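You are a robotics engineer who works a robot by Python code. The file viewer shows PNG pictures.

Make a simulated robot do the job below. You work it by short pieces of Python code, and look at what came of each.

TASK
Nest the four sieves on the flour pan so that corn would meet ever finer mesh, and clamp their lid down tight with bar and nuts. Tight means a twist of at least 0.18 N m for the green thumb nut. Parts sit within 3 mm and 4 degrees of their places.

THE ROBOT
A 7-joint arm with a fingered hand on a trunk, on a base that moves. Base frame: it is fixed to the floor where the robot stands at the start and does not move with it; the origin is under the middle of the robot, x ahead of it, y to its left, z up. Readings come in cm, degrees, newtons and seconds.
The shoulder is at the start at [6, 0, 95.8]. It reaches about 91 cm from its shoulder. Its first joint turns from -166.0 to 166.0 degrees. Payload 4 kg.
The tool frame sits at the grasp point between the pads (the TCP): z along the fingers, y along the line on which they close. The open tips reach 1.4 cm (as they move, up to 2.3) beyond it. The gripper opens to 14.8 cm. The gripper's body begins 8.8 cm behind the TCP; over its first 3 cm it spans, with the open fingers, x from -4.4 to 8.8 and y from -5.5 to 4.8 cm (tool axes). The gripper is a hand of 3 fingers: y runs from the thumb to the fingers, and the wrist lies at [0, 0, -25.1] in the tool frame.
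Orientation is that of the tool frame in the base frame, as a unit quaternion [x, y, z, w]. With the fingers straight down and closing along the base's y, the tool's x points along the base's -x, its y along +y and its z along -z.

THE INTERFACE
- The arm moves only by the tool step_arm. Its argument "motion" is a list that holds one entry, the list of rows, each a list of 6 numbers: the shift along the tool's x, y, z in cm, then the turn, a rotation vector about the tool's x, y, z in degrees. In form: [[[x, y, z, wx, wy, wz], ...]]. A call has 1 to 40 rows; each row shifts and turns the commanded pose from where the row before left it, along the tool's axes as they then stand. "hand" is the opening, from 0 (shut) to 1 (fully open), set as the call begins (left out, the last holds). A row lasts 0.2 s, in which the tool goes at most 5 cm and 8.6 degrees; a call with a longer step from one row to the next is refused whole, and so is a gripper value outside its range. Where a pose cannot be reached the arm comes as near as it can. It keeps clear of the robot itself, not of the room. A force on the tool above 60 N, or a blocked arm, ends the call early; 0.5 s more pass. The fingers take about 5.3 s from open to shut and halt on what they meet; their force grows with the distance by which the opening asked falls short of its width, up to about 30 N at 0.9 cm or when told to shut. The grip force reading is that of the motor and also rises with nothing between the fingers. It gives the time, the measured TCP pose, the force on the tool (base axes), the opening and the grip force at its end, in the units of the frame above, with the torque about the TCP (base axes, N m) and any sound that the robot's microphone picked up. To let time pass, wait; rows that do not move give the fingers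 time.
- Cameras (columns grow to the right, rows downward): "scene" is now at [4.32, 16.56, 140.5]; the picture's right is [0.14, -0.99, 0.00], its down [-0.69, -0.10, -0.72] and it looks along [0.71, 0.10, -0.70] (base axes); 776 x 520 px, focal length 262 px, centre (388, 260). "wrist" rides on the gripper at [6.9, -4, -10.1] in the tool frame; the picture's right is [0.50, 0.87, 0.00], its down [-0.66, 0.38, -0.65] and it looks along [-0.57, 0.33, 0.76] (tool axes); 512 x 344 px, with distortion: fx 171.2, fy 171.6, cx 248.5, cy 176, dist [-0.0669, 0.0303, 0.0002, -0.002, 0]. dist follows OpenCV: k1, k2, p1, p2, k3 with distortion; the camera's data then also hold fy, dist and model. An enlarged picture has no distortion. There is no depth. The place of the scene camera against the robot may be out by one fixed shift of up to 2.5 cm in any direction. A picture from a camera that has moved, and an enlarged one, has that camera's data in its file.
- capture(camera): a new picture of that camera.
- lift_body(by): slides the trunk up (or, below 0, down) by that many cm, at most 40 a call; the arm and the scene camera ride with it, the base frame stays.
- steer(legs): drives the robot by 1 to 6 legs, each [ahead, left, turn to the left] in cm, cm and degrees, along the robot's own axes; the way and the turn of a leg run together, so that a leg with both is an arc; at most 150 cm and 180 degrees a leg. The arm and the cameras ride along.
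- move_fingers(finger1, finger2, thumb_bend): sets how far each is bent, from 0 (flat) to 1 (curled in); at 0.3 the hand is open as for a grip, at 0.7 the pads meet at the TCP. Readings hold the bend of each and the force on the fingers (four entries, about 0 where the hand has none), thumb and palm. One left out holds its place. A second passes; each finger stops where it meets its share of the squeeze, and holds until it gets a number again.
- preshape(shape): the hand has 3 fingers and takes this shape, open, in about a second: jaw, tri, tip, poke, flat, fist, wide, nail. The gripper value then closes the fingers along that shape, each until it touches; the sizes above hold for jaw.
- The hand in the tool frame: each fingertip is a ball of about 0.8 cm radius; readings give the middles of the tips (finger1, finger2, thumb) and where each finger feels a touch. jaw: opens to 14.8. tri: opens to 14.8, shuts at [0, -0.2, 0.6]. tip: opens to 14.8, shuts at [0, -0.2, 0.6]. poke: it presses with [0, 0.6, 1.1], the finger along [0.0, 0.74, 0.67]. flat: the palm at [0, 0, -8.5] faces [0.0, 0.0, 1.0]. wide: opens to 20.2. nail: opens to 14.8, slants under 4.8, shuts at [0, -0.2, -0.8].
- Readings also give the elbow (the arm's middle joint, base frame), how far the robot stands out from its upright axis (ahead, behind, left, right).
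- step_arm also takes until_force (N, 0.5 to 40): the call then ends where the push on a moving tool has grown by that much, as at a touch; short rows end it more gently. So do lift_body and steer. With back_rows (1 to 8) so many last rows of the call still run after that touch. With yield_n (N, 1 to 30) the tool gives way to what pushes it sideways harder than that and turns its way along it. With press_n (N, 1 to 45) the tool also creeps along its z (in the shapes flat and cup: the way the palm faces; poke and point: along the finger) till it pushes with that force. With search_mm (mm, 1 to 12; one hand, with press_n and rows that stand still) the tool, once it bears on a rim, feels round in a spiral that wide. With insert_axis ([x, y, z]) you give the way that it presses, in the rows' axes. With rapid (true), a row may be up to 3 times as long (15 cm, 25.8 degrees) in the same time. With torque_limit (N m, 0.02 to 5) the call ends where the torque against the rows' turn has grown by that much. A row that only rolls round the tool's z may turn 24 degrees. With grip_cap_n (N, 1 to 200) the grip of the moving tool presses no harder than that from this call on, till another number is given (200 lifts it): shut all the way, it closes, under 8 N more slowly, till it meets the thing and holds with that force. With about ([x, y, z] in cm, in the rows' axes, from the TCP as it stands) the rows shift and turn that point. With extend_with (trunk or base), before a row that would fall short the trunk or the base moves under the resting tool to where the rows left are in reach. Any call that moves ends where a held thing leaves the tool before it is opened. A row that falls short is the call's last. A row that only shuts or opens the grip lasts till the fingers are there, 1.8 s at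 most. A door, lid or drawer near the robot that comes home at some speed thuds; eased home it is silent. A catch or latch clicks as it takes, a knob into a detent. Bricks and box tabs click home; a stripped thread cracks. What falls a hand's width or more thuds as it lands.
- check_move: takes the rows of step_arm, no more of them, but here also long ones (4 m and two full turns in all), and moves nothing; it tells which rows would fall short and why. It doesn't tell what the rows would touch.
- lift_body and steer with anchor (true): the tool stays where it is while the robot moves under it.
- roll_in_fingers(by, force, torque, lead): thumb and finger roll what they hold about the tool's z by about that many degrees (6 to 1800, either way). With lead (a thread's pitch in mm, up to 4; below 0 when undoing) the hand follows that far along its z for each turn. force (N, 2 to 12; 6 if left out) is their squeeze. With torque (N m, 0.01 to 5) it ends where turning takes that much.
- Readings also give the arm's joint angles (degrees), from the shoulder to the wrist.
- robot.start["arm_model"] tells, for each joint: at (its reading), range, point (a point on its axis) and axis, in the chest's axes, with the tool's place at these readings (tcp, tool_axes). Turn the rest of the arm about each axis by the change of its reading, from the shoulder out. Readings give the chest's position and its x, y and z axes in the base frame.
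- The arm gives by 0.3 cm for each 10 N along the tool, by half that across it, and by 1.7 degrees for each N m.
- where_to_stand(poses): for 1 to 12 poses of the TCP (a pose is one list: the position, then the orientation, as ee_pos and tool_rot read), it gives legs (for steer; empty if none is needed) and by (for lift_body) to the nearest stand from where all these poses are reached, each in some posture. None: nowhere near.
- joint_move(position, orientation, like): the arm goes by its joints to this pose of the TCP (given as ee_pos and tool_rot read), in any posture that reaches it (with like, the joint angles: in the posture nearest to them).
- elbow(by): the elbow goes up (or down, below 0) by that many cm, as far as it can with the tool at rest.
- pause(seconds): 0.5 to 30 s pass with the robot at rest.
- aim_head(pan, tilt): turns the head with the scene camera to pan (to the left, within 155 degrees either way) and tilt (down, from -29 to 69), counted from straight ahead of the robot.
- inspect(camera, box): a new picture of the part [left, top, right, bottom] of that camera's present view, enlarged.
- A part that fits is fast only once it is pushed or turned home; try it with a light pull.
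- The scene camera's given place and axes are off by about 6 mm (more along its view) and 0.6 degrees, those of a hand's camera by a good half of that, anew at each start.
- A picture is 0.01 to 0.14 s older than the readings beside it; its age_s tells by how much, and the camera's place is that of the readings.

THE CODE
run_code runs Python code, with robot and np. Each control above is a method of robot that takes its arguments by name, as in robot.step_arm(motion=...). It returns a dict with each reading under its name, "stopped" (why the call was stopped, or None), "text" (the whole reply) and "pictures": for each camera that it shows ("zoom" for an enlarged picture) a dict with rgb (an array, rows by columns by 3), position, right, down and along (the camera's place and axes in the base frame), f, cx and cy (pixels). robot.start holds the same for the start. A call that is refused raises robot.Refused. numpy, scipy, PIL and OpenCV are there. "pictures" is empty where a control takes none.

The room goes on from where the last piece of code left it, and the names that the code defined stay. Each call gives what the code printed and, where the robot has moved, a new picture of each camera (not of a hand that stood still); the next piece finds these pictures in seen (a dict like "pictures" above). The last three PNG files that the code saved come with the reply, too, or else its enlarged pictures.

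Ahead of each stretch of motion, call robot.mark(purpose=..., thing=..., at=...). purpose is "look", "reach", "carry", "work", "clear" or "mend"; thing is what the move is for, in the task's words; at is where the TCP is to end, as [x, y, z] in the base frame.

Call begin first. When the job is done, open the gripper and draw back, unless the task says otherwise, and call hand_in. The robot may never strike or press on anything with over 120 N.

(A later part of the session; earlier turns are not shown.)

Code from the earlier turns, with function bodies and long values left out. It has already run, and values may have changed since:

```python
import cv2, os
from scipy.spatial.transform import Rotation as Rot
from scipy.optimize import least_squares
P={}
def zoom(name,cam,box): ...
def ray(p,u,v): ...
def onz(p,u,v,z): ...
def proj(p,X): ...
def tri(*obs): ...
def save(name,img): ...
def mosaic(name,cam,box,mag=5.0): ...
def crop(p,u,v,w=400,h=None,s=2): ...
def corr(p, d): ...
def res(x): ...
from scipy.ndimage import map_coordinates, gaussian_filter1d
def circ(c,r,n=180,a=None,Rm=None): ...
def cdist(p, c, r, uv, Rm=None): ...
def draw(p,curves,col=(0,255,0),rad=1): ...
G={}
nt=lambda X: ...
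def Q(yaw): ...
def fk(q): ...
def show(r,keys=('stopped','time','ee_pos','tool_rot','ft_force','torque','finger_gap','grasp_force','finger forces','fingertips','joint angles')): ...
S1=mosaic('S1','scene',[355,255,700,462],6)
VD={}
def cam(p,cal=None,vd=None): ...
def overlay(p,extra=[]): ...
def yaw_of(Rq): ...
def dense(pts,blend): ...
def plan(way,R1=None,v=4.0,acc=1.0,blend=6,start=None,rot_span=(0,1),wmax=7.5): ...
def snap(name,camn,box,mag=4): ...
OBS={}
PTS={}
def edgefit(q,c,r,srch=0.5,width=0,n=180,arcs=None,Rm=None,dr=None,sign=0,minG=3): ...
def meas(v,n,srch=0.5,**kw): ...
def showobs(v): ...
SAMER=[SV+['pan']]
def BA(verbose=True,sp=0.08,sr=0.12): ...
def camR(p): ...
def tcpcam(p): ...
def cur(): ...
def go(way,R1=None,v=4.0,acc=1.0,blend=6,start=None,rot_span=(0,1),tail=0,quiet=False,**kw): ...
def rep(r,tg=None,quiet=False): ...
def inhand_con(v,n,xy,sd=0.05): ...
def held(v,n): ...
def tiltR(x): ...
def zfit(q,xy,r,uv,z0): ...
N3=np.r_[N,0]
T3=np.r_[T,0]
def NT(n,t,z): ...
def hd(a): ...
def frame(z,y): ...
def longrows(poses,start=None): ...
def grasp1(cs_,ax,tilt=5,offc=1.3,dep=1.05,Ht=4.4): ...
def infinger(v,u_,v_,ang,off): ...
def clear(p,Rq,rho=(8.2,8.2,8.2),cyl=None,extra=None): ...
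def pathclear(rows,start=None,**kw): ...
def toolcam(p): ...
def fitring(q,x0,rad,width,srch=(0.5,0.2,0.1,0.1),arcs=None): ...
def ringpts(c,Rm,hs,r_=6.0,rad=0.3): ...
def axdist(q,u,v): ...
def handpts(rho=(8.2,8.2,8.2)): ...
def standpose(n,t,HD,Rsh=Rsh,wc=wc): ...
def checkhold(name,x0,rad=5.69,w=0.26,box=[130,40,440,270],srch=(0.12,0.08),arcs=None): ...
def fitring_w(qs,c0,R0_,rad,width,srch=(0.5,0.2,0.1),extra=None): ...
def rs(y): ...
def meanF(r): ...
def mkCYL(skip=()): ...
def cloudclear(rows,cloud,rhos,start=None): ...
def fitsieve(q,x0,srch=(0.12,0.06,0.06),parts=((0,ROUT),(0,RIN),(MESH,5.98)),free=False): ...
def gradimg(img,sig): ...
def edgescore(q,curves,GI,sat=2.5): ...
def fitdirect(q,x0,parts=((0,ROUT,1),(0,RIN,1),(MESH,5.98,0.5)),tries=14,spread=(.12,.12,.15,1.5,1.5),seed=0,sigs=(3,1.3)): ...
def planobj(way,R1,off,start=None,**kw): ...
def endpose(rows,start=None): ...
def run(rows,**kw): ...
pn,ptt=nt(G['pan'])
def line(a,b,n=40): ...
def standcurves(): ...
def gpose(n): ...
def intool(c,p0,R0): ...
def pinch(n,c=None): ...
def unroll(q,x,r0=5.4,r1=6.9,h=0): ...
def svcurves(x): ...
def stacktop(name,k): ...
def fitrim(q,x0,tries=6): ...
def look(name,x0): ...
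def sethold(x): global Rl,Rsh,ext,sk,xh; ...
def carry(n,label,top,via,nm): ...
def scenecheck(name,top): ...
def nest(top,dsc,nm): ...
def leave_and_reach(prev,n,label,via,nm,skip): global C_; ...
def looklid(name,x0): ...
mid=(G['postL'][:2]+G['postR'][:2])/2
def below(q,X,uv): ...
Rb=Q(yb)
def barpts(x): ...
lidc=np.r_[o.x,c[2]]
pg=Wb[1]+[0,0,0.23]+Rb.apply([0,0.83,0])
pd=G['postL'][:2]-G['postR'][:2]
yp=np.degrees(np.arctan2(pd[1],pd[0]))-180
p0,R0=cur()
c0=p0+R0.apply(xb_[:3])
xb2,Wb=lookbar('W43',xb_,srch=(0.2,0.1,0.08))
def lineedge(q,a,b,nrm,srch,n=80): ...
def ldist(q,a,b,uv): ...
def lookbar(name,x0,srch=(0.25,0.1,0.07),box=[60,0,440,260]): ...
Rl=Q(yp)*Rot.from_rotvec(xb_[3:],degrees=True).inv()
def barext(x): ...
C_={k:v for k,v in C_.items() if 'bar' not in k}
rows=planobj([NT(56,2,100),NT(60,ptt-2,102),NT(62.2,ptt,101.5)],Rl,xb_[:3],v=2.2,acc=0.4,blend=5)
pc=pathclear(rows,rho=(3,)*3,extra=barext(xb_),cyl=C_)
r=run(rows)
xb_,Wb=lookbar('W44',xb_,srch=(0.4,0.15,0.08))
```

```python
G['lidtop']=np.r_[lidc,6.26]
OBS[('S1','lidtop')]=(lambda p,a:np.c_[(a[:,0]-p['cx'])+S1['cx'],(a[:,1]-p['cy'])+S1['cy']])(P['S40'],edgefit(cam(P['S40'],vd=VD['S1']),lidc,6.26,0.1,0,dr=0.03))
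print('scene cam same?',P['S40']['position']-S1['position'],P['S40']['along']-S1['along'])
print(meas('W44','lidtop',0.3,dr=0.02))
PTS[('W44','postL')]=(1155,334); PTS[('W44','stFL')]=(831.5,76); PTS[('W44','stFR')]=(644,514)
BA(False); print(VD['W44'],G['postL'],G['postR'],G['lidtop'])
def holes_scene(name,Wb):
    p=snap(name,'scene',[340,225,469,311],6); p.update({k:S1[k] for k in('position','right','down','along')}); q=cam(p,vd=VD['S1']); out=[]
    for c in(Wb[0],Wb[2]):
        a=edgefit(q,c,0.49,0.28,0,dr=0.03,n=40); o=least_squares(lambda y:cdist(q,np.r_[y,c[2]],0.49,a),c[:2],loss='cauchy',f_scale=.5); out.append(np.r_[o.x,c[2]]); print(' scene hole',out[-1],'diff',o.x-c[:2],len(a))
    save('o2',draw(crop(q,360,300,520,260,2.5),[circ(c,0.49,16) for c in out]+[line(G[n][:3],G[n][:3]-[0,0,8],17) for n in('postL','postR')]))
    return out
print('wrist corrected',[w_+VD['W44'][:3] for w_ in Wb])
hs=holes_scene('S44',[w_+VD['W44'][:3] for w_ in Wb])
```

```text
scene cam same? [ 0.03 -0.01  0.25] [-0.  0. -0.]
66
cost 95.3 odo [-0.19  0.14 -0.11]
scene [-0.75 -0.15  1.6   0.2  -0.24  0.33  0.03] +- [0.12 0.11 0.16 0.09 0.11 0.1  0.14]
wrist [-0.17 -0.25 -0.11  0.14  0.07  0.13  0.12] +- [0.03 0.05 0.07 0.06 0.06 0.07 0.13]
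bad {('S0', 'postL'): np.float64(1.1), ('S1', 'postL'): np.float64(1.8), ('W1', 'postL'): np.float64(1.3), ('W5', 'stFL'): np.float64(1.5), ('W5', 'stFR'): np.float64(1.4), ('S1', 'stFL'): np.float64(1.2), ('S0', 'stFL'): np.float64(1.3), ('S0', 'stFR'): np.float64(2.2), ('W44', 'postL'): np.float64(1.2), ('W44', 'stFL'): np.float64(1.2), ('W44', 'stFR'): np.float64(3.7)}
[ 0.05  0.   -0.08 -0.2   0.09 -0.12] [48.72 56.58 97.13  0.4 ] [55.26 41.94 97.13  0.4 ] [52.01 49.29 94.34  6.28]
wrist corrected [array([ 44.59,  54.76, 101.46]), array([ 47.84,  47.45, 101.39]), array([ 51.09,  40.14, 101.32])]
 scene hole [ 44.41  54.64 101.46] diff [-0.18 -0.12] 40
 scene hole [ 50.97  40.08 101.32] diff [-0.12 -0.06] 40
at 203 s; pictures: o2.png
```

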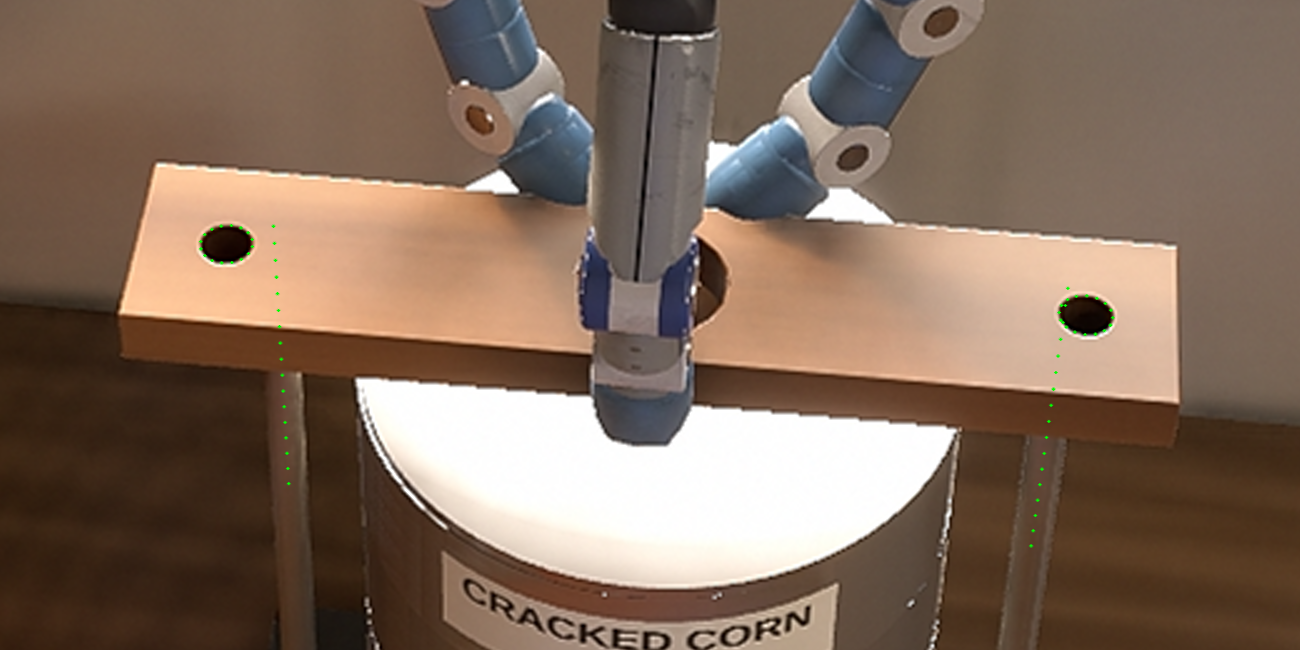

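```python
def shiftvs(pa,pb,X,w=60):
    # pixel shift of a patch round X between two scene mosaics, same axes assumed
    qa=cam(S1); u,v=proj(qa,X)[0]; u-=S1['cx']; v-=S1['cy']
    A=cv2.cvtColor(crop(pa,u+pa['cx'],v+pa['cy'],w,w,4)['rgb'],cv2.COLOR_RGB2GRAY); B=cv2.cvtColor(crop(pb,u+pb['cx'],v+pb['cy'],w+20,w+20,4)['rgb'],cv2.COLOR_RGB2GRAY)
    m=cv2.matchTemplate(B,A,cv2.TM_CCOEFF_NORMED); _,mx,_,loc=cv2.minMaxLoc(m); return (np.array(loc)-40)/4,round(mx,2)
for v in('S4','S23','S27','S31','S35','S38','S39','S40','S44'):
    print(v,P[v]['position']-S1['position'],shiftvs(S1,P[v],G['postL'][:3]-[0,0,1],50),shiftvs(S1,P[v],G['stFL'][:3],40),shiftvs(S1,P[v],NT(84,36,73.9),40))
```

```text
S4 [0.02 0.02 0.17] (array([0.25, 2.25]), 0.95) (array([0.  , 1.25]), 0.98) (array([0.5 , 2.25]), 0.92)
S23 [ 0.02 -0.01  0.25] (array([-0.25,  3.25]), 0.96) (array([0., 2.]), 0.98) (array([0.  , 3.25]), 0.92)
S27 [0.02 0.   0.25] (array([-0.25,  3.25]), 0.93) (array([0., 2.]), 0.98) (array([-0.25,  3.  ]), 0.83)
S31 [0.01 0.   0.26] (array([0.  , 3.25]), 0.96) (array([0.5 , 2.25]), 0.97) (array([0.5 , 3.25]), 0.85)
S35 [0.03 0.01 0.25] (array([0.  , 3.25]), 0.9) (array([0.25, 2.  ]), 0.98) (array([0.5 , 3.25]), 0.5)
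S38 [0.04 0.04 0.24] (array([0.5, 3.5]), 0.89) (array([0.5, 2. ]), 0.98) (array([0.5 , 3.25]), 0.42)
S39 [-0.01 -0.01  0.25] (array([0.25, 3.25]), 0.91) (array([0.25, 2.  ]), 0.98) (array([0.5, 3. ]), 0.51)
S40 [ 0.03 -0.01  0.25] (array([0.25, 3.25]), 0.86) (array([0.25, 2.  ]), 0.98) (array([0.5 , 3.25]), 0.42)
S44 [0. 0. 0.] (array([10., 10.]), 0.28) (array([-10., -10.]), 0.0) (array([0.5, 2.5]), 0.53)
at 203 s; pictures: none, as the robot has not moved
```

```python
q=cam(P['S40'],vd=VD['S1']); a=edgefit(q,lidc,6.26,0.1,0,dr=0.03); OBS[('S1','lidtop')]=proj(cam(S1),np.array([onz(q,*uv,94.48) for uv in a]))
PTS.pop(('W44','stFR')); SAMER.append(['lid','lidtop'])
BA(False); print(VD['W44'],G['postL'],G['postR'],G['lidtop'])
def holes_scene(name,Wb):
    p=snap(name,'scene',[340,225,469,311],6); q=cam(p,vd=VD['S1']); out=[]
    for c in(Wb[0],Wb[2]):
        a=edgefit(q,c,0.49,0.28,0,dr=0.03,n=40); o=least_squares(lambda y:cdist(q,np.r_[y,c[2]],0.49,a),c[:2],loss='cauchy',f_scale=.5); out.append(np.r_[o.x,c[2]]); print(' scene hole',out[-1],'diff',o.x-c[:2],len(a))
    save('o2',draw(crop(q,360,300,520,260,2.5),[circ(c,0.49,16) for c in out]+[line(G[n][:3],G[n][:3]-[0,0,8],17) for n in('postL','postR')]))
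    return out
def vdpt(v,X): d=VD[v]; return Rot.from_rotvec(d[3:],degrees=True).apply(X-P[v]['ee_pos'])+P[v]['ee_pos']+d[:3]
Wc=[vdpt('W44',w_) for w_ in Wb]; print(Wc); hs=holes_scene('S44',Wc)
def barmove(hl,hr,ztop):
    # shift and turn that bring both holes over the posts
    c=(hl+hr)/2; d=hl-hr; pd=G['postL'][:3]-G['postR'][:3]
    Rc=Rot.align_vectors([pd/np.linalg.norm(pd)],[d/np.linalg.norm(d)])[0]
    return np.r_[(G['postL'][:2]+G['postR'][:2])/2,ztop]-c,Rc
d,Rc=barmove((Wc[0]+hs[0])/2,(Wc[2]+hs[1])/2,98.55); print(d,Rc.as_rotvec(degrees=True))
p0,R0=cur(); c0=p0+R0.apply(xb_[:3])
r=run(planobj([c0+d*[.85,.85,.5],c0+d],Rc*R0,xb_[:3],v=0.9,acc=0.25,blend=1.5))
xb_,Wb=lookbar('W45',xb_); hs=holes_scene('S45',Wb)
q=cam(P['W45']); u,v=proj(q,Wb[0])[0]; u2,v2=proj(q,Wb[1])[0]
cs=[circ(G['postL'][:3],0.28,16),circ(G['postL'][:3]-[0,0,.12],0.4,16),circ(np.r_[G['lidtop'][:2],97.08],0.9,24)]
save('o1',np.hstack([draw(crop(q,u,v,160,160,4),cs),draw(crop(q,u2,v2,160,160,4),cs)]))
```

```text
cost 79.6 odo [-0.18  0.15 -0.13]
scene [-0.78 -0.14  1.57  0.19 -0.22  0.3   0.07] +- [0.12 0.11 0.16 0.09 0.11 0.1  0.14]
wrist [-0.17 -0.22 -0.11  0.18  0.11  0.12  0.08] +- [0.03 0.05 0.07 0.06 0.07 0.07 0.13]
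bad {('S0', 'postL'): np.float64(1.1), ('W5', 'stFL'): np.float64(1.2), ('W5', 'stFR'): np.float64(1.0), ('W4', 'stFR'): np.float64(1.0), ('S1', 'stFL'): np.float64(1.5), ('S0', 'stFL'): np.float64(1.7), ('S0', 'stFR'): np.float64(2.0)}
[ 0.05 -0.01  0.02 -0.06  0.01  0.01] [48.75 56.61 97.12  0.4 ] [55.27 41.94 97.12  0.4 ] [52.02 49.32 94.49  6.27]
[array([ 44.59,  54.74, 101.56]), array([ 47.84,  47.43, 101.49]), array([ 51.09,  40.12, 101.43])]
 scene hole [ 44.47  54.72 101.56] diff [-0.11 -0.02] 40
 scene hole [ 51.04  40.14 101.43] diff [-0.05  0.02] 40
[ 4.21  1.84 -2.94] [-0.43 -0.19 -0.14]
stopped: None; time: 205.7; ee_pos: [53.38, 49.63, 98.69]; tool_rot: [0.558, 0.83, -0.016, -0.011]; ft_force: [-0.4, 0.3, -0.5]; torque: [-0.01, -0.03, 0.0]; finger_gap: 4.52; grasp_force: 13.8; finger forces: [8.2, 11.3, 0.0, 0.0, 19.5, 0.0]; fingertips: [[1.75, 1.19, 0.3], [-1.45, 1.24, 0.24], [-0.02, -3.84, 0.67]]; joint angles: [-17.5, 51.5, 6.0, 54.3, -3.9, 76.5, 23.0]
   camTCP [53.52 49.58 98.71] rot [ -1.85   1.38 -67.92] err ee [ 0.05 -0.05  0.11] err cam [ 0.18 -0.1   0.13] ['touch: [[1.82, 0.7, 0.43], [-1.4, 0.72, 0.52], [0.0, -3.36, 0.58]]']
bar in hand [ 0.16 -1.36  0.11 -2.9  -0.1  -1.4   0.49  1.4   1.97] [60, 50, 60, 72, 78] 0.29 
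 holes [array([49.01, 56.56, 98.66]), array([52.2 , 49.22, 98.65]), array([55.38, 41.88, 98.65])] tilt [0.66 0.31]
 scene hole [48.8  56.51 98.66] diff [-0.21 -0.04] 40
 scene hole [55.25 41.88 98.65] diff [-0.13  0.  ] 40
at 206 s; pictures: scene, wrist, o2.png, o1.png
```

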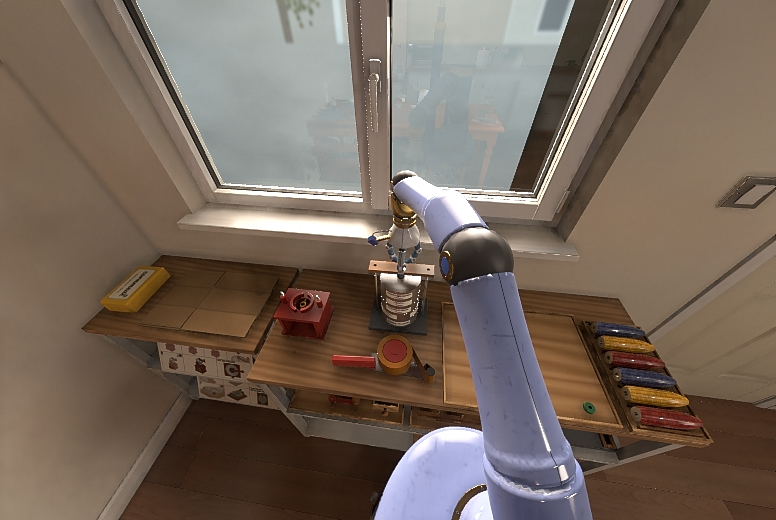

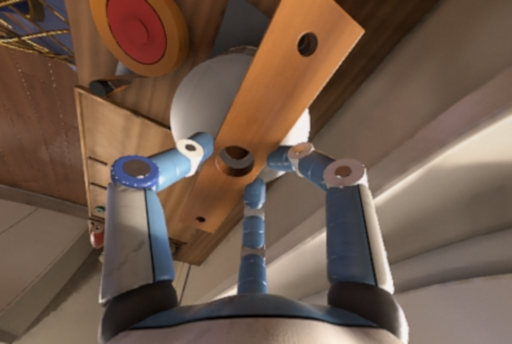

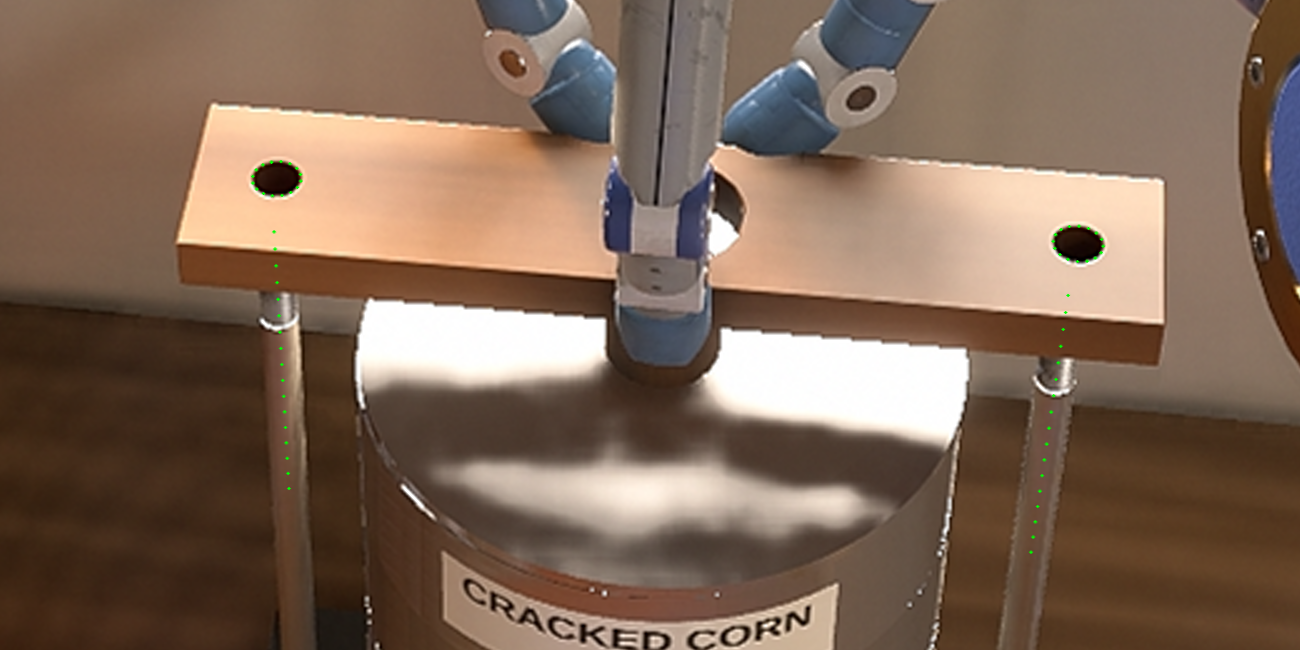

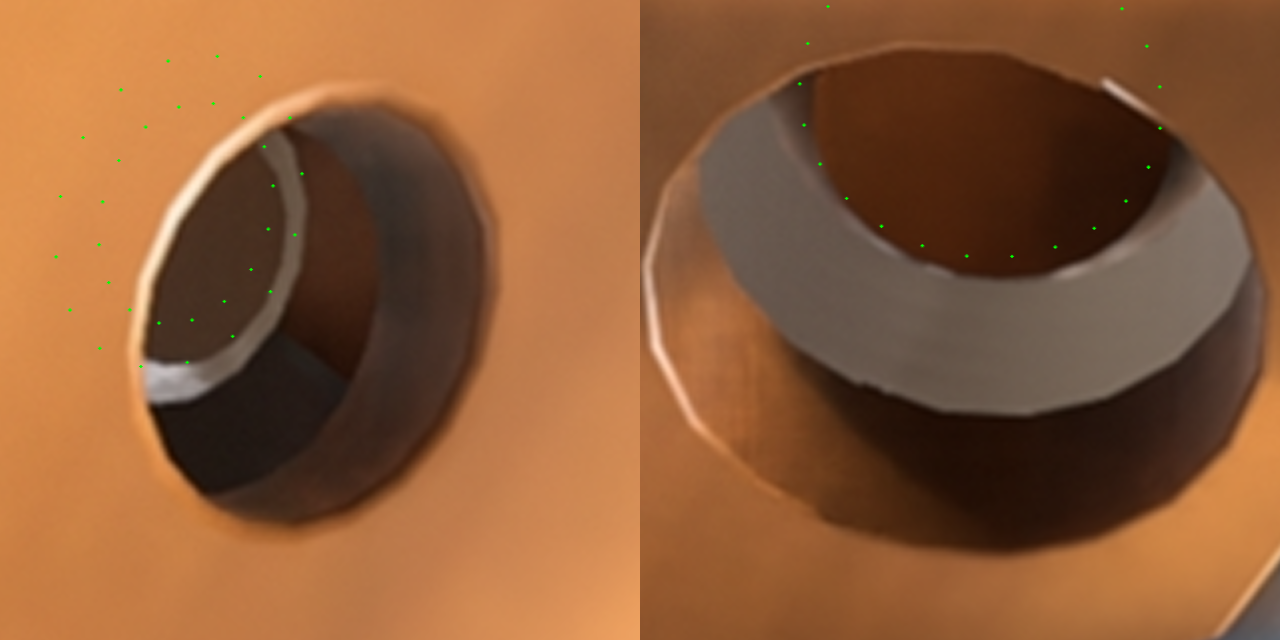

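```python
qa=crop(q,u,v,160,160,4); qb=crop(q,u2,v2,160,160,4)
pa=np.array([(285,225),(262,292),(205,355),(150,360),(268,150)],float); kb=np.array([(815,90),(825,160),(880,232),(1000,280),(1110,245),(1170,160)],float)-[640,0]
la=edgefit(q,G['lidtop'][:3],6.27,0.35,0,dr=0.02)
o=least_squares(lambda y:np.r_[cdist(qa,G['postL'][:3]+y[:3],y[3],pa)/4,cdist(qb,np.r_[G['lidtop'][:2],97.09]+y[:3],0.9,kb)/4,cdist(q,G['lidtop'][:3]+y[:3],6.27,la)*0.4,y[:3]/0.15,(y[3]-0.29)/0.02],[0,0,0,.29],loss='cauchy'); print(o.x,len(la),o.fun[:11])
Wc=[w_-o.x[:3] for w_ in Wb]; print(Wc); hs=holes_scene('S45',Wc); print(G['postL'],G['postR'])
for A in((Wc[0],Wc[2]),hs):
    d,Rc=barmove(A[0],A[1],98.55); print(d,Rc.as_rotvec(degrees=True))
```

```text
[0.1  0.02 0.02 0.28] 90 [-1.65 -1.94  2.27  5.04  0.02  0.03  0.14  0.58  2.21  0.91 -0.13]
[array([48.91, 56.54, 98.64]), array([52.1 , 49.2 , 98.63]), array([55.28, 41.86, 98.63])]
 scene hole [48.82 56.52 98.64] diff [-0.1  -0.01] 40
 scene hole [55.27 41.89 98.63] diff [-0.01  0.03] 40
[48.75 56.61 97.12  0.4 ] [55.27 41.94 97.12  0.4 ]
[-0.09  0.08 -0.08] [-0.02 -0.01  0.5 ]
[-0.03  0.07 -0.08] [-0.02 -0.01  0.17]
at 206 s; pictures: o2.png
```

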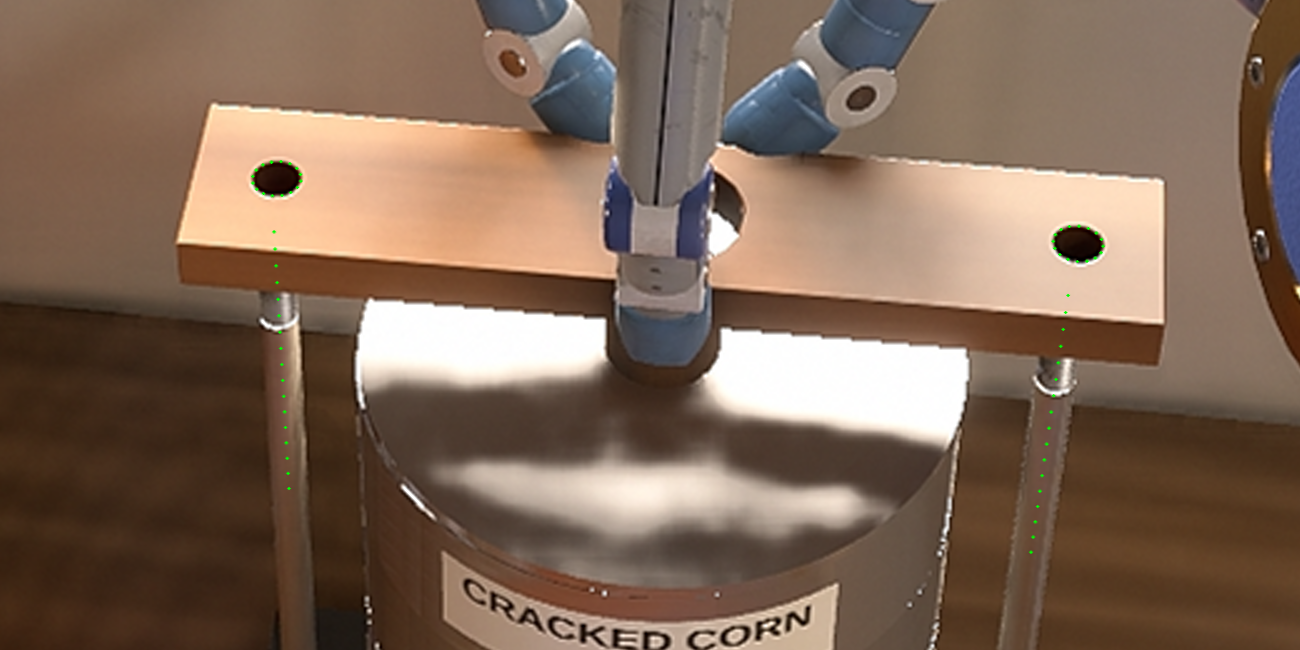

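```python
p0,R0=cur(); c0=p0+R0.apply(xb_[:3]); d=np.array([-0.06,0.07,0]); xref=xb_.copy()
r=run(planobj([c0+d+[0,0,-0.2],c0+d+[0,0,-1.0]],Rot.from_euler('z',0.33,degrees=True)*R0,xb_[:3],v=0.15,acc=0.1,blend=0.15,rot_span=(0,0.3)),until_force=3)
xb_,Wb=lookbar('W46',xb_,srch=(0.3,0.1,0.07)); hs=holes_scene('S46',Wb); print(xb_-xref)
q=cam(P['W46']); u,v=proj(q,Wb[0])[0]; u2,v2=proj(q,Wb[1])[0]
save('o1',np.hstack([crop(q,u,v,160,160,3)['rgb'],crop(q,u2,v2,160,160,3)['rgb']]))
```

```text
stopped: None; time: 207.6; ee_pos: [53.28, 49.71, 97.64]; tool_rot: [0.555, 0.831, -0.018, -0.009]; ft_force: [-1.2, -0.1, -0.2]; torque: [0.01, 0.0, -0.01]; finger_gap: 4.52; grasp_force: 13.6; finger forces: [8.1, 11.2, 0.1, 0.0, 20.1, 0.0]; fingertips: [[1.75, 1.19, 0.3], [-1.44, 1.19, 0.27], [-0.02, -3.84, 0.67]]; joint angles: [-17.8, 52.1, 5.8, 55.2, -4.2, 75.1, 22.9]
   camTCP [53.33 49.67 97.69] rot [ -2.21   0.97 -67.55] err ee [-0.17  0.05 -0.07] err cam [-0.12  0.01 -0.02] ['touch: [[1.87, 0.6, 0.41], [-1.41, 0.71, 0.55], [-0.03, -3.31, 0.62]]']
bar in hand [ 0.16 -1.37  0.11 -3.05  0.02 -1.31  0.49  1.4   1.97] [60, 54, 60, 72, 78] 0.27 
 holes [array([48.78, 56.61, 97.58]), array([52.  , 49.29, 97.63]), array([55.23, 41.97, 97.68])] tilt [ 0.88 -0.01]
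 scene hole [48.71 56.59 97.58] diff [-0.07 -0.03] 38
 scene hole [55.18 41.97 97.68] diff [-0.04 -0.  ] 39
[-0.   -0.01 -0.   -0.15  0.12  0.08]
at 208 s; pictures: scene, wrist, o2.png, o1.png
```

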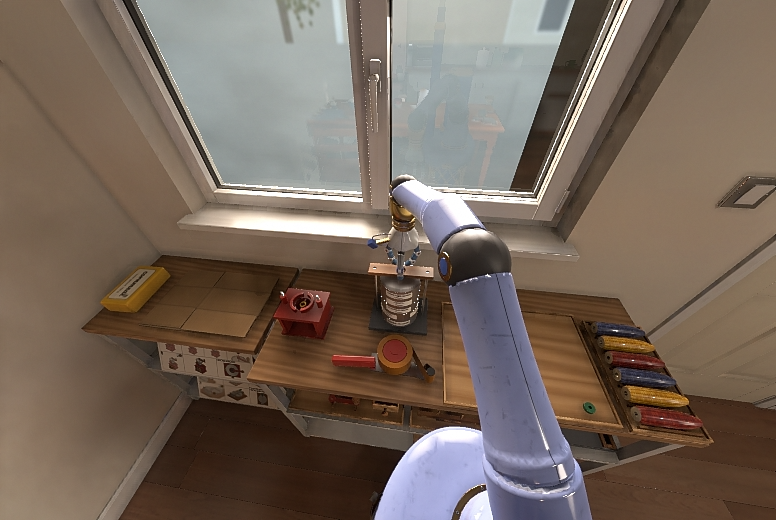

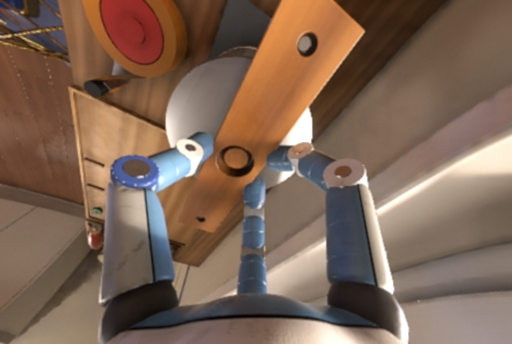

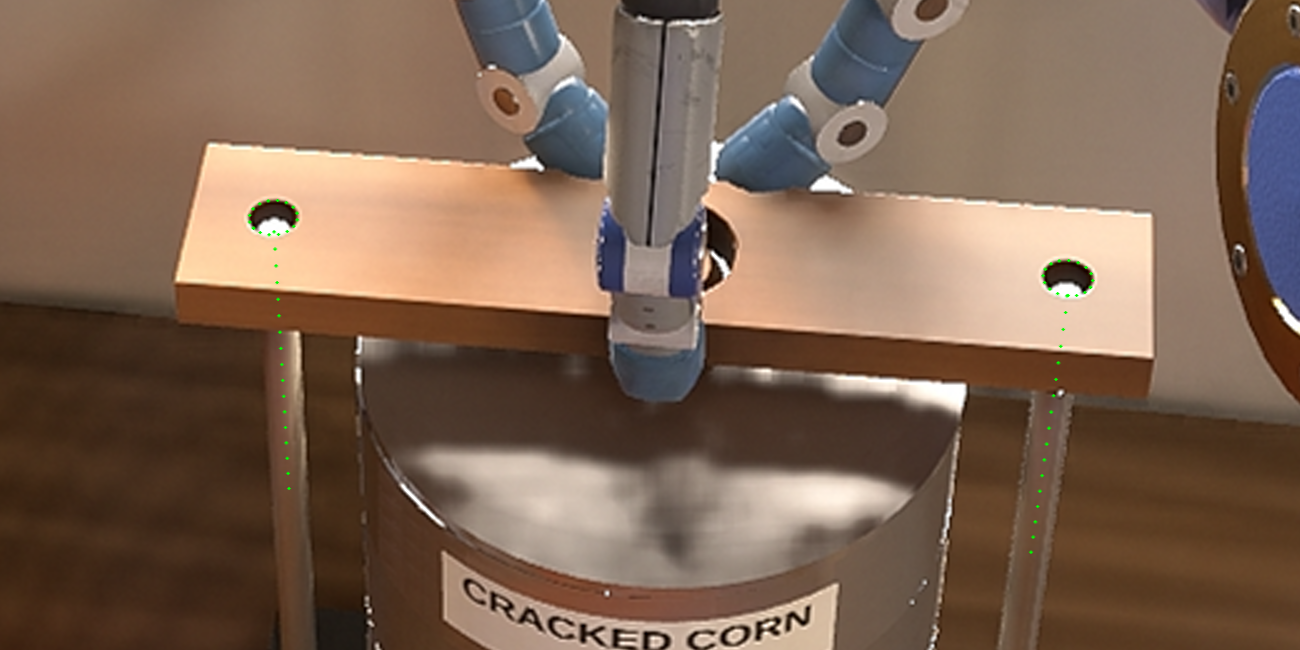

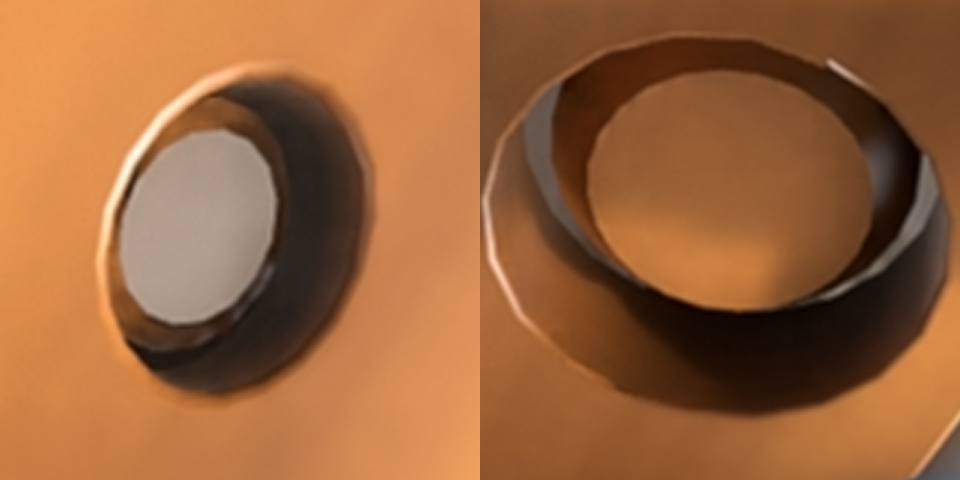

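```python
p0,R0=cur(); c0=p0+R0.apply(xb_[:3])
r=run(planobj([c0+[0.03,0,-1.8]],Rot.from_rotvec(-T3*0.9,degrees=True).inv().inv()*R0 if False else R0,xb_[:3],v=0.35,acc=0.15),until_force=4)
xb_,Wb=lookbar('W47',xb_,srch=(0.2,0.1,0.07))
assert cur()[0][2]<96.15
robot.mark(purpose='clear',thing='clamp bar',at=[float(x) for x in cur()[0]+[0,0,5]])
r=robot.step_arm(motion=[[[0]*6]],hand=0.5); rep(r)
holes_scene('S47',[np.r_[G[n][:2],95.49] for n in('postL','lidtop','postR')])
ims=[]
for v,n in(('W40','nutB'),('W42','nutB'),('W24','nutA'),('W24','nutB')):
    q=cam(P[v]); c=G[n][:3]; a=edgefit(q,c,0.42,0.25,0,dr=0.03,n=40,sign=1); o=least_squares(lambda y:cdist(q,np.r_[y[:2],c[2]],y[2],a),np.r_[c[:2],.42]); c=np.r_[o.x[:2],c[2]]; print(v,n,o.x)
    u,v_=proj(q,c-[0,0,.7])[0]; wpx=q['f']/np.dot(c-q['position'],q['along'])*4.5; ims.append(cv2.resize(draw(crop(q,u,v_,wpx,wpx,400/wpx),[circ(c,1.35,24),circ(c-[0,0,1.0],1.35,24),circ(c-[0,0,1.55],0.7,16)]),(400,400)))
save('o1',np.hstack(ims))
```

```text
stopped: None; time: 209.4; ee_pos: [53.31, 49.65, 96.05]; tool_rot: [0.555, 0.831, -0.017, -0.01]; ft_force: [-0.6, 0.6, 2.1]; torque: [0.0, 0.13, 0.01]; finger_gap: 4.55; grasp_force: 14.7; finger forces: [8.7, 11.3, 0.0, 0.0, 22.5, 0.0]; fingertips: [[1.75, 1.19, 0.3], [-1.44, 1.19, 0.27], [-0.02, -3.84, 0.67]]; joint angles: [-17.7, 53.0, 5.8, 56.3, -4.1, 73.1, 22.9]
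   camTCP [53.47 49.71 95.9 ] rot [ -2.19   1.14 -67.49] err ee [-0.05 -0.02  0.16] err cam [0.1  0.04 0.01] ['touch: [[1.79, 0.64, 0.58], [-1.39, 0.68, 0.49], [-0.02, -3.47, 0.85]]']
bar in hand [ 0.14 -1.39  0.12 -2.43  0.23 -1.27  0.51  1.4   1.98] [36, 39, 43, 74, 80] 0.27 
 holes [array([48.9 , 56.63, 95.83]), array([52.12, 49.31, 95.83]), array([55.35, 41.99, 95.83])] tilt [0.1  0.05]
stopped: None; time: 212.3; ee_pos: [53.46, 49.67, 96.24]; tool_rot: [0.556, 0.831, -0.014, -0.008]; ft_force: [0.7, 0.3, 8.3]; torque: [0.16, -0.14, -0.05]; finger_gap: 7.48; grasp_force: 0.1; finger forces: [5.1, 3.4, 0.0, 0.0, 0.0, 0.1]; fingertips: [[4.01, 2.29, 0.59], [-3.87, 2.24, 0.67], [-0.03, -4.43, 0.55]]; joint angles: [-17.8, 52.6, 5.8, 56.7, -4.2, 72.7, 23.0]
   camTCP [53.39 49.64 96.29] rot [ -1.72   0.93 -67.53] ['mean force: [0.36, -0.14, 5.04]', 'touch: [[4.32, 2.17, 1.62], [-4.08, 1.96, 1.54], -]']
 scene hole [49.06 56.83 95.49] diff [0.31 0.21] 35
 scene hole [55.57 42.1  95.49] diff [0.3  0.16] 34
W40 nutB [ 50.65 -10.17   0.42]
W42 nutB [ 51.04 -10.49   0.43]
W24 nutA [52.95  9.19  0.42]
W24 nutB [ 50.92 -10.34   0.44]
at 212 s; pictures: scene, wrist, o2.png, o1.png
```

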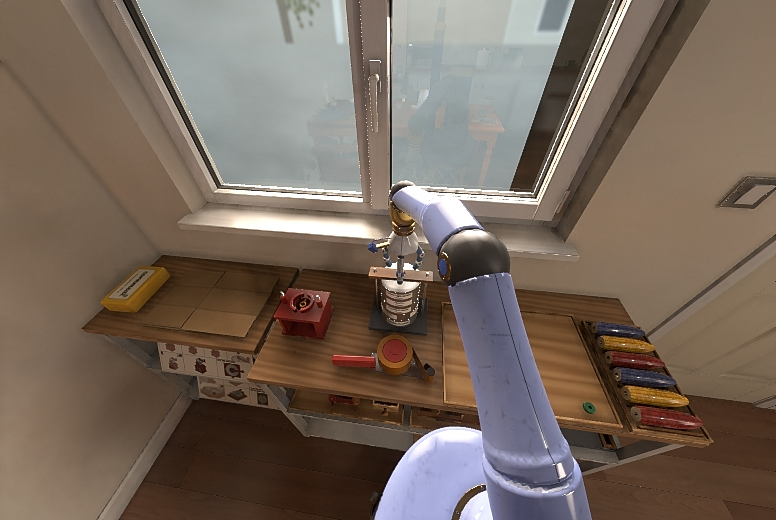

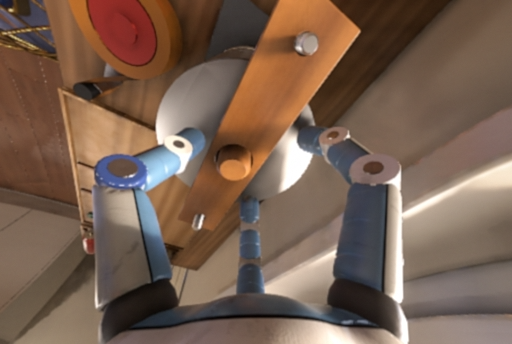

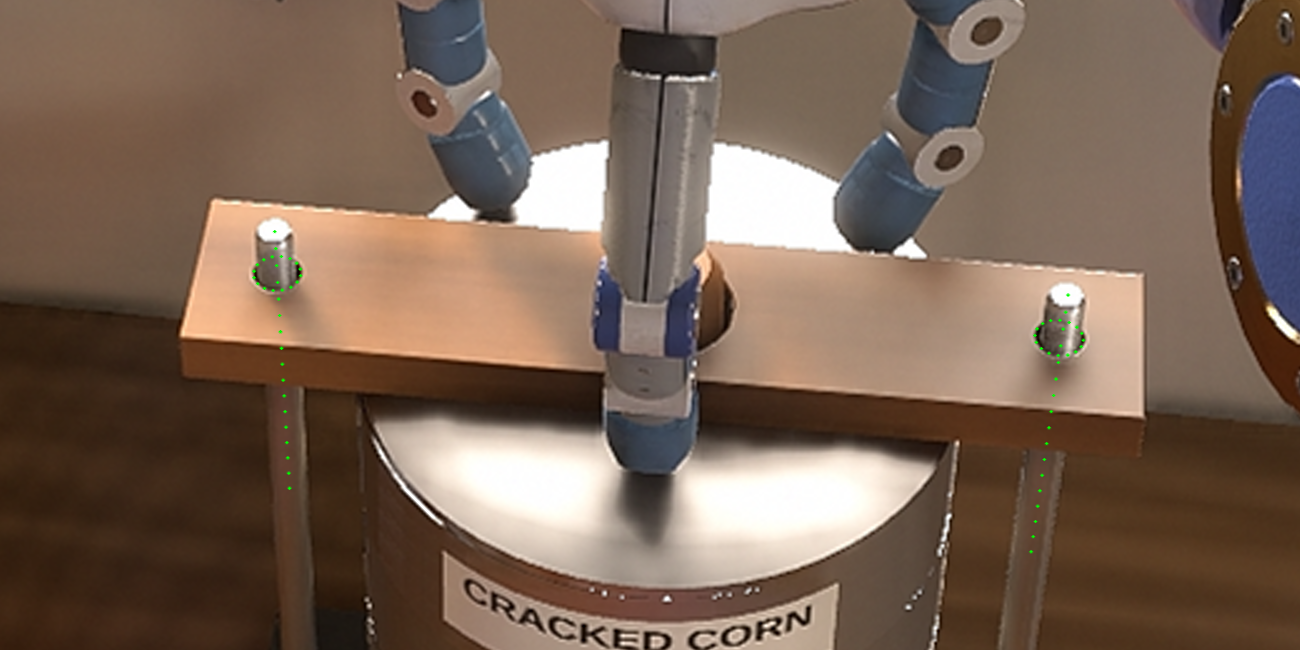

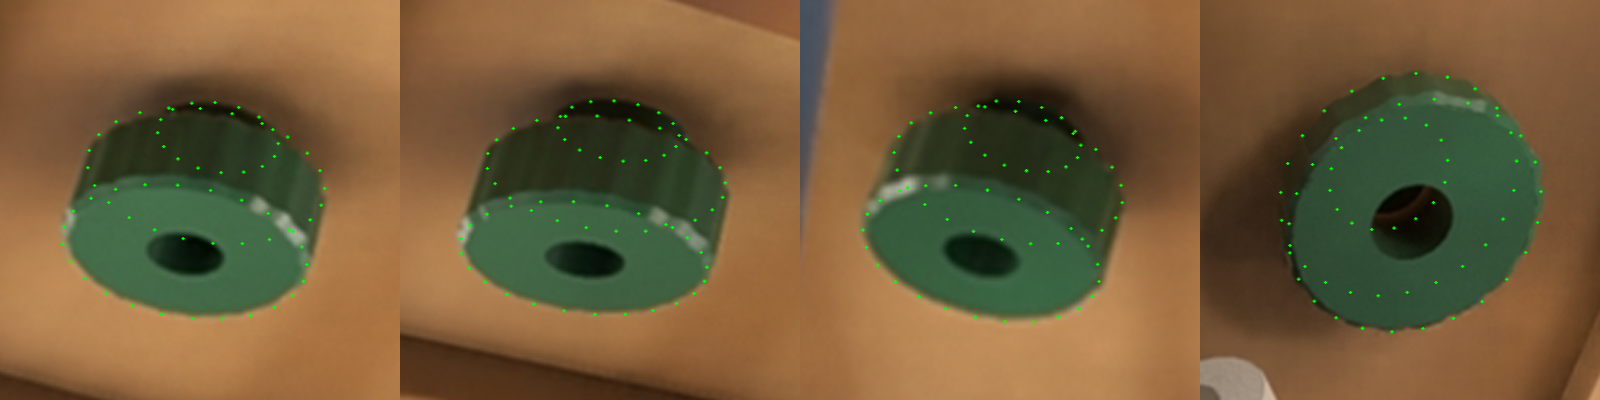

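```python
p0,R0=cur()
r=go([p0+[0,0,2.5],p0+[0,0,5]-N3*2.5-T3*1],Q(-72),v=1.5,acc=0.4,blend=2,rot_span=(0.4,1))
YN=-127
robot.mark(purpose='reach',thing='green thumb nut',at=[float(G['nutA'][0]),float(G['nutA'][1]),76.5])
r=robot.preshape(shape='tip'); rep(r); print(r['bend'])
def strip(q,n,z0,z1):
    c=G[n][:2]; d=q['position'][:2]-c; a0=np.arctan2(d[1],d[0]); aa=a0+np.radians(np.linspace(-70,70,100)); zz=np.linspace(z0,z1,int((z1-z0)*400))
    X=np.stack(np.broadcast_arrays(c[0]+.4*np.cos(aa)[:,None],c[1]+.4*np.sin(aa)[:,None],zz[None]),-1); uv=proj(q,X.reshape(-1,3)).reshape(100,-1,2).astype(np.float32)
    return cv2.remap(q['rgb'],uv[...,0],uv[...,1],cv2.INTER_CUBIC)
ims=[strip(cam(P[v]),n,94.4,97.2) for v in('W4','W38') for n in('postL','postR')]
for im in ims:
    g=im[:,250:1000].mean(2); g=g-gaussian_filter1d(g,60,axis=1); F=(np.abs(np.fft.rfft(g*np.hanning(750),8192,axis=1))**2).mean(0); k=F[50:].argmax()+50; print('period mm',8192/k/40)
save('o1',np.vstack(ims))
```

```text
stopped: None; time: 214.3; ee_pos: [51.38, 47.87, 101.01]; tool_rot: [0.588, 0.809, -0.003, -0.004]; ft_force: [0.2, -0.5, 1.5]; torque: [0.02, -0.03, 0.01]; finger_gap: 7.38; grasp_force: 0.1; finger forces: [0.0, 0.1, 0.0, 0.0, 0.0, 0.1]; fingertips: [[3.8, 2.15, 0.52], [-3.78, 2.16, 0.59], [-0.03, -4.43, 0.55]]; joint angles: [-17.8, 42.8, 5.0, 66.4, -3.2, 71.3, 27.3]
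   camTCP [ 51.47  47.64 100.91] rot [ -0.35   0.41 -71.92] err ee [-0.1   0.13 -0.28] err cam [-0.01 -0.11 -0.38] []
stopped: None; time: 215.2; ee_pos: [51.4, 47.87, 100.99]; tool_rot: [0.587, 0.809, -0.003, -0.004]; ft_force: [0.3, -0.3, 0.0]; torque: [-0.01, 0.0, 0.02]; finger_gap: 14.41; grasp_force: 0.0; finger forces: [0.0, 0.0, 0.0, 0.0, 0.1, 0.1]; fingertips: [[6.98, 3.92, 0.64], [-6.96, 4.08, 0.56], [0.01, -8.17, 0.66]]; joint angles: [-17.8, 42.9, 5.0, 66.3, -3.2, 71.4, 27.2]
   camTCP [ 51.49  47.64 100.89] rot [ -0.41   0.42 -71.87] []
[0.31, 0.3, 0.31]
period mm 3.413333333333333
period mm 3.103030303030303
period mm 3.657142857142857
period mm 4.096
at 215 s; pictures: scene, wrist, o1.png
```

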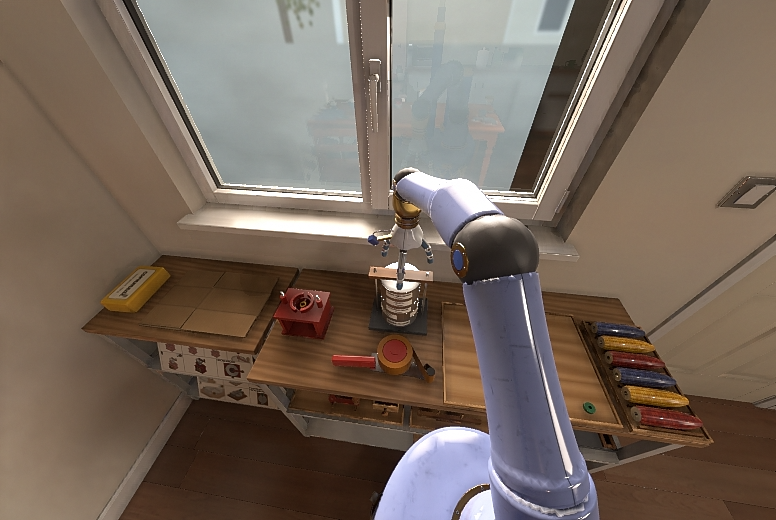

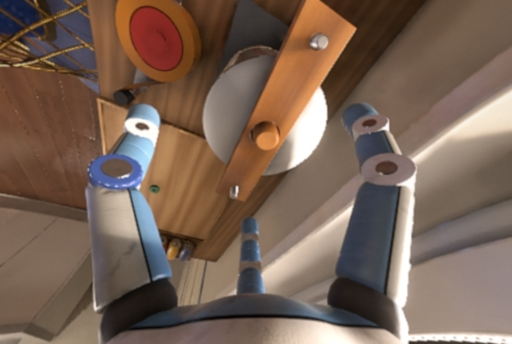

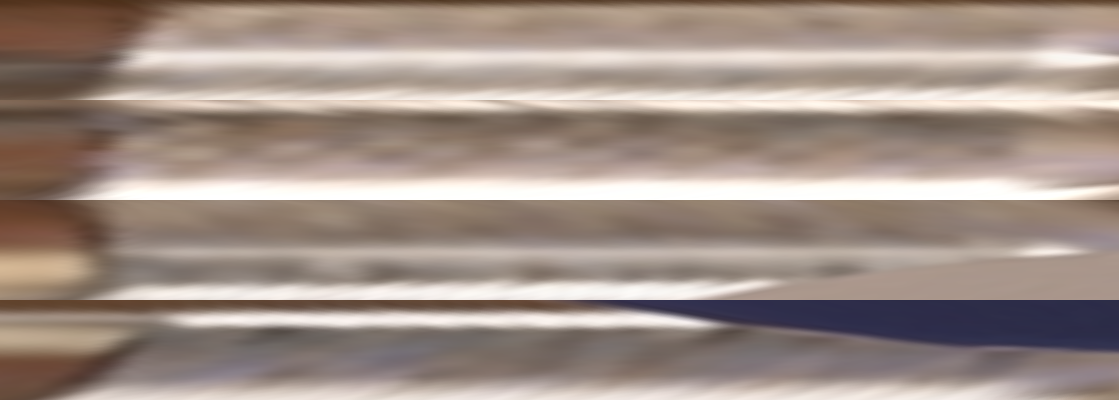

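```python
p0,R0=cur(); Rbw=R0.inv()*Q(yp)
xq,Wq=lookbar('W48',np.r_[R0.inv().apply(np.r_[mid,95.49]-p0),Rbw.as_rotvec(degrees=True)],srch=(0.2,0.1,0.07))
pg=G['nutA'][:3]+[0,0,0.2]
rows=plan([NT(56,12,101),pg+[-0.5,1.5,9],pg+[0,0,2.6]],Q(YN),v=3.0,acc=0.5,blend=5,rot_span=(0,0.9)); pc=pathclear(rows,rho=(8.2,)*3,cyl={k:C_[k] for k in('postL','postR','stack','knob')}); print(len(rows),pc)
r=run(rows,hand=0.29)
def nutparts(x):
    Rm=tiltR(x[3:5]); return [circ(x[:3],0.42,20,Rm=Rm),circ(x[:3]+Rm[:,2]*0.05,1.33,30,Rm=Rm),circ(x[:3]+Rm[:,2]*0.97,1.33,30,Rm=Rm)]
def greenmask(img):
    im=cv2.GaussianBlur(img,(3,3),0).astype(float); return (im[...,1]-im[...,0])/(im[...,1]+im[...,0]+10)>0.02, (im[...,1]-im[...,2])/(im[...,1]+im[...,2]+10)>0.02
W49=snap('W49','wrist',[190,90,310,200],6); q=toolcam(W49); p0,R0=cur(); x0=intool(G['nutA'][:3],p0,R0)
a=edgefit(q,x0[:3],0.42,0.25,0,dr=0.03,n=40,sign=1); o=least_squares(lambda y:cdist(q,np.r_[y[:2],x0[2]],y[2],a),np.r_[x0[:2],.42]); x0[:2]=o.x[:2]; cn=p0+R0.apply(x0[:3]); print(o.x,cn,G['nutA'])
save('o2',draw(q,nutparts(x0)))
```

```text
bar in hand [ 1.21  1.03  4.96  0.49 -0.05 -5.69  0.5   1.41  1.98] [36, 41, 43, 80, 80] 0.22 
 holes [array([48.82, 56.43, 95.94]), array([52.05, 49.11, 95.93]), array([55.28, 41.79, 95.91])] tilt [-0.98 -0.31]
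22 {'postL': 4.2, 'postR': 2.5, 'stack': 4.6, 'knob': 2.2}
stopped: None; time: 219.9; ee_pos: [52.86, 9.11, 79.22]; tool_rot: [0.894, 0.449, 0.001, 0.001]; ft_force: [-0.7, -0.4, 1.1]; torque: [0.01, 0.04, 0.01]; finger_gap: 4.27; grasp_force: 0.1; finger forces: [0.0, 0.1, 0.0, 0.0, 0.1, 0.0]; fingertips: [[2.63, 1.46, 0.59], [-2.51, 1.46, 0.61], [0.03, -3.01, 0.6]]; joint angles: [16.9, 44.8, -6.0, 111.2, 10.2, 24.2, 29.0]
   camTCP [52.92  9.2  79.05] rot [   0.24   -0.09 -126.73] err ee [ 0.04 -0.12  0.13] err cam [ 0.1  -0.03 -0.04] []
[ 0.07 -0.14  0.43] [52.86  9.34 76.29] [52.82  9.23 76.29  0.42]
at 220 s; pictures: scene, wrist, o1.png, o2.png
```

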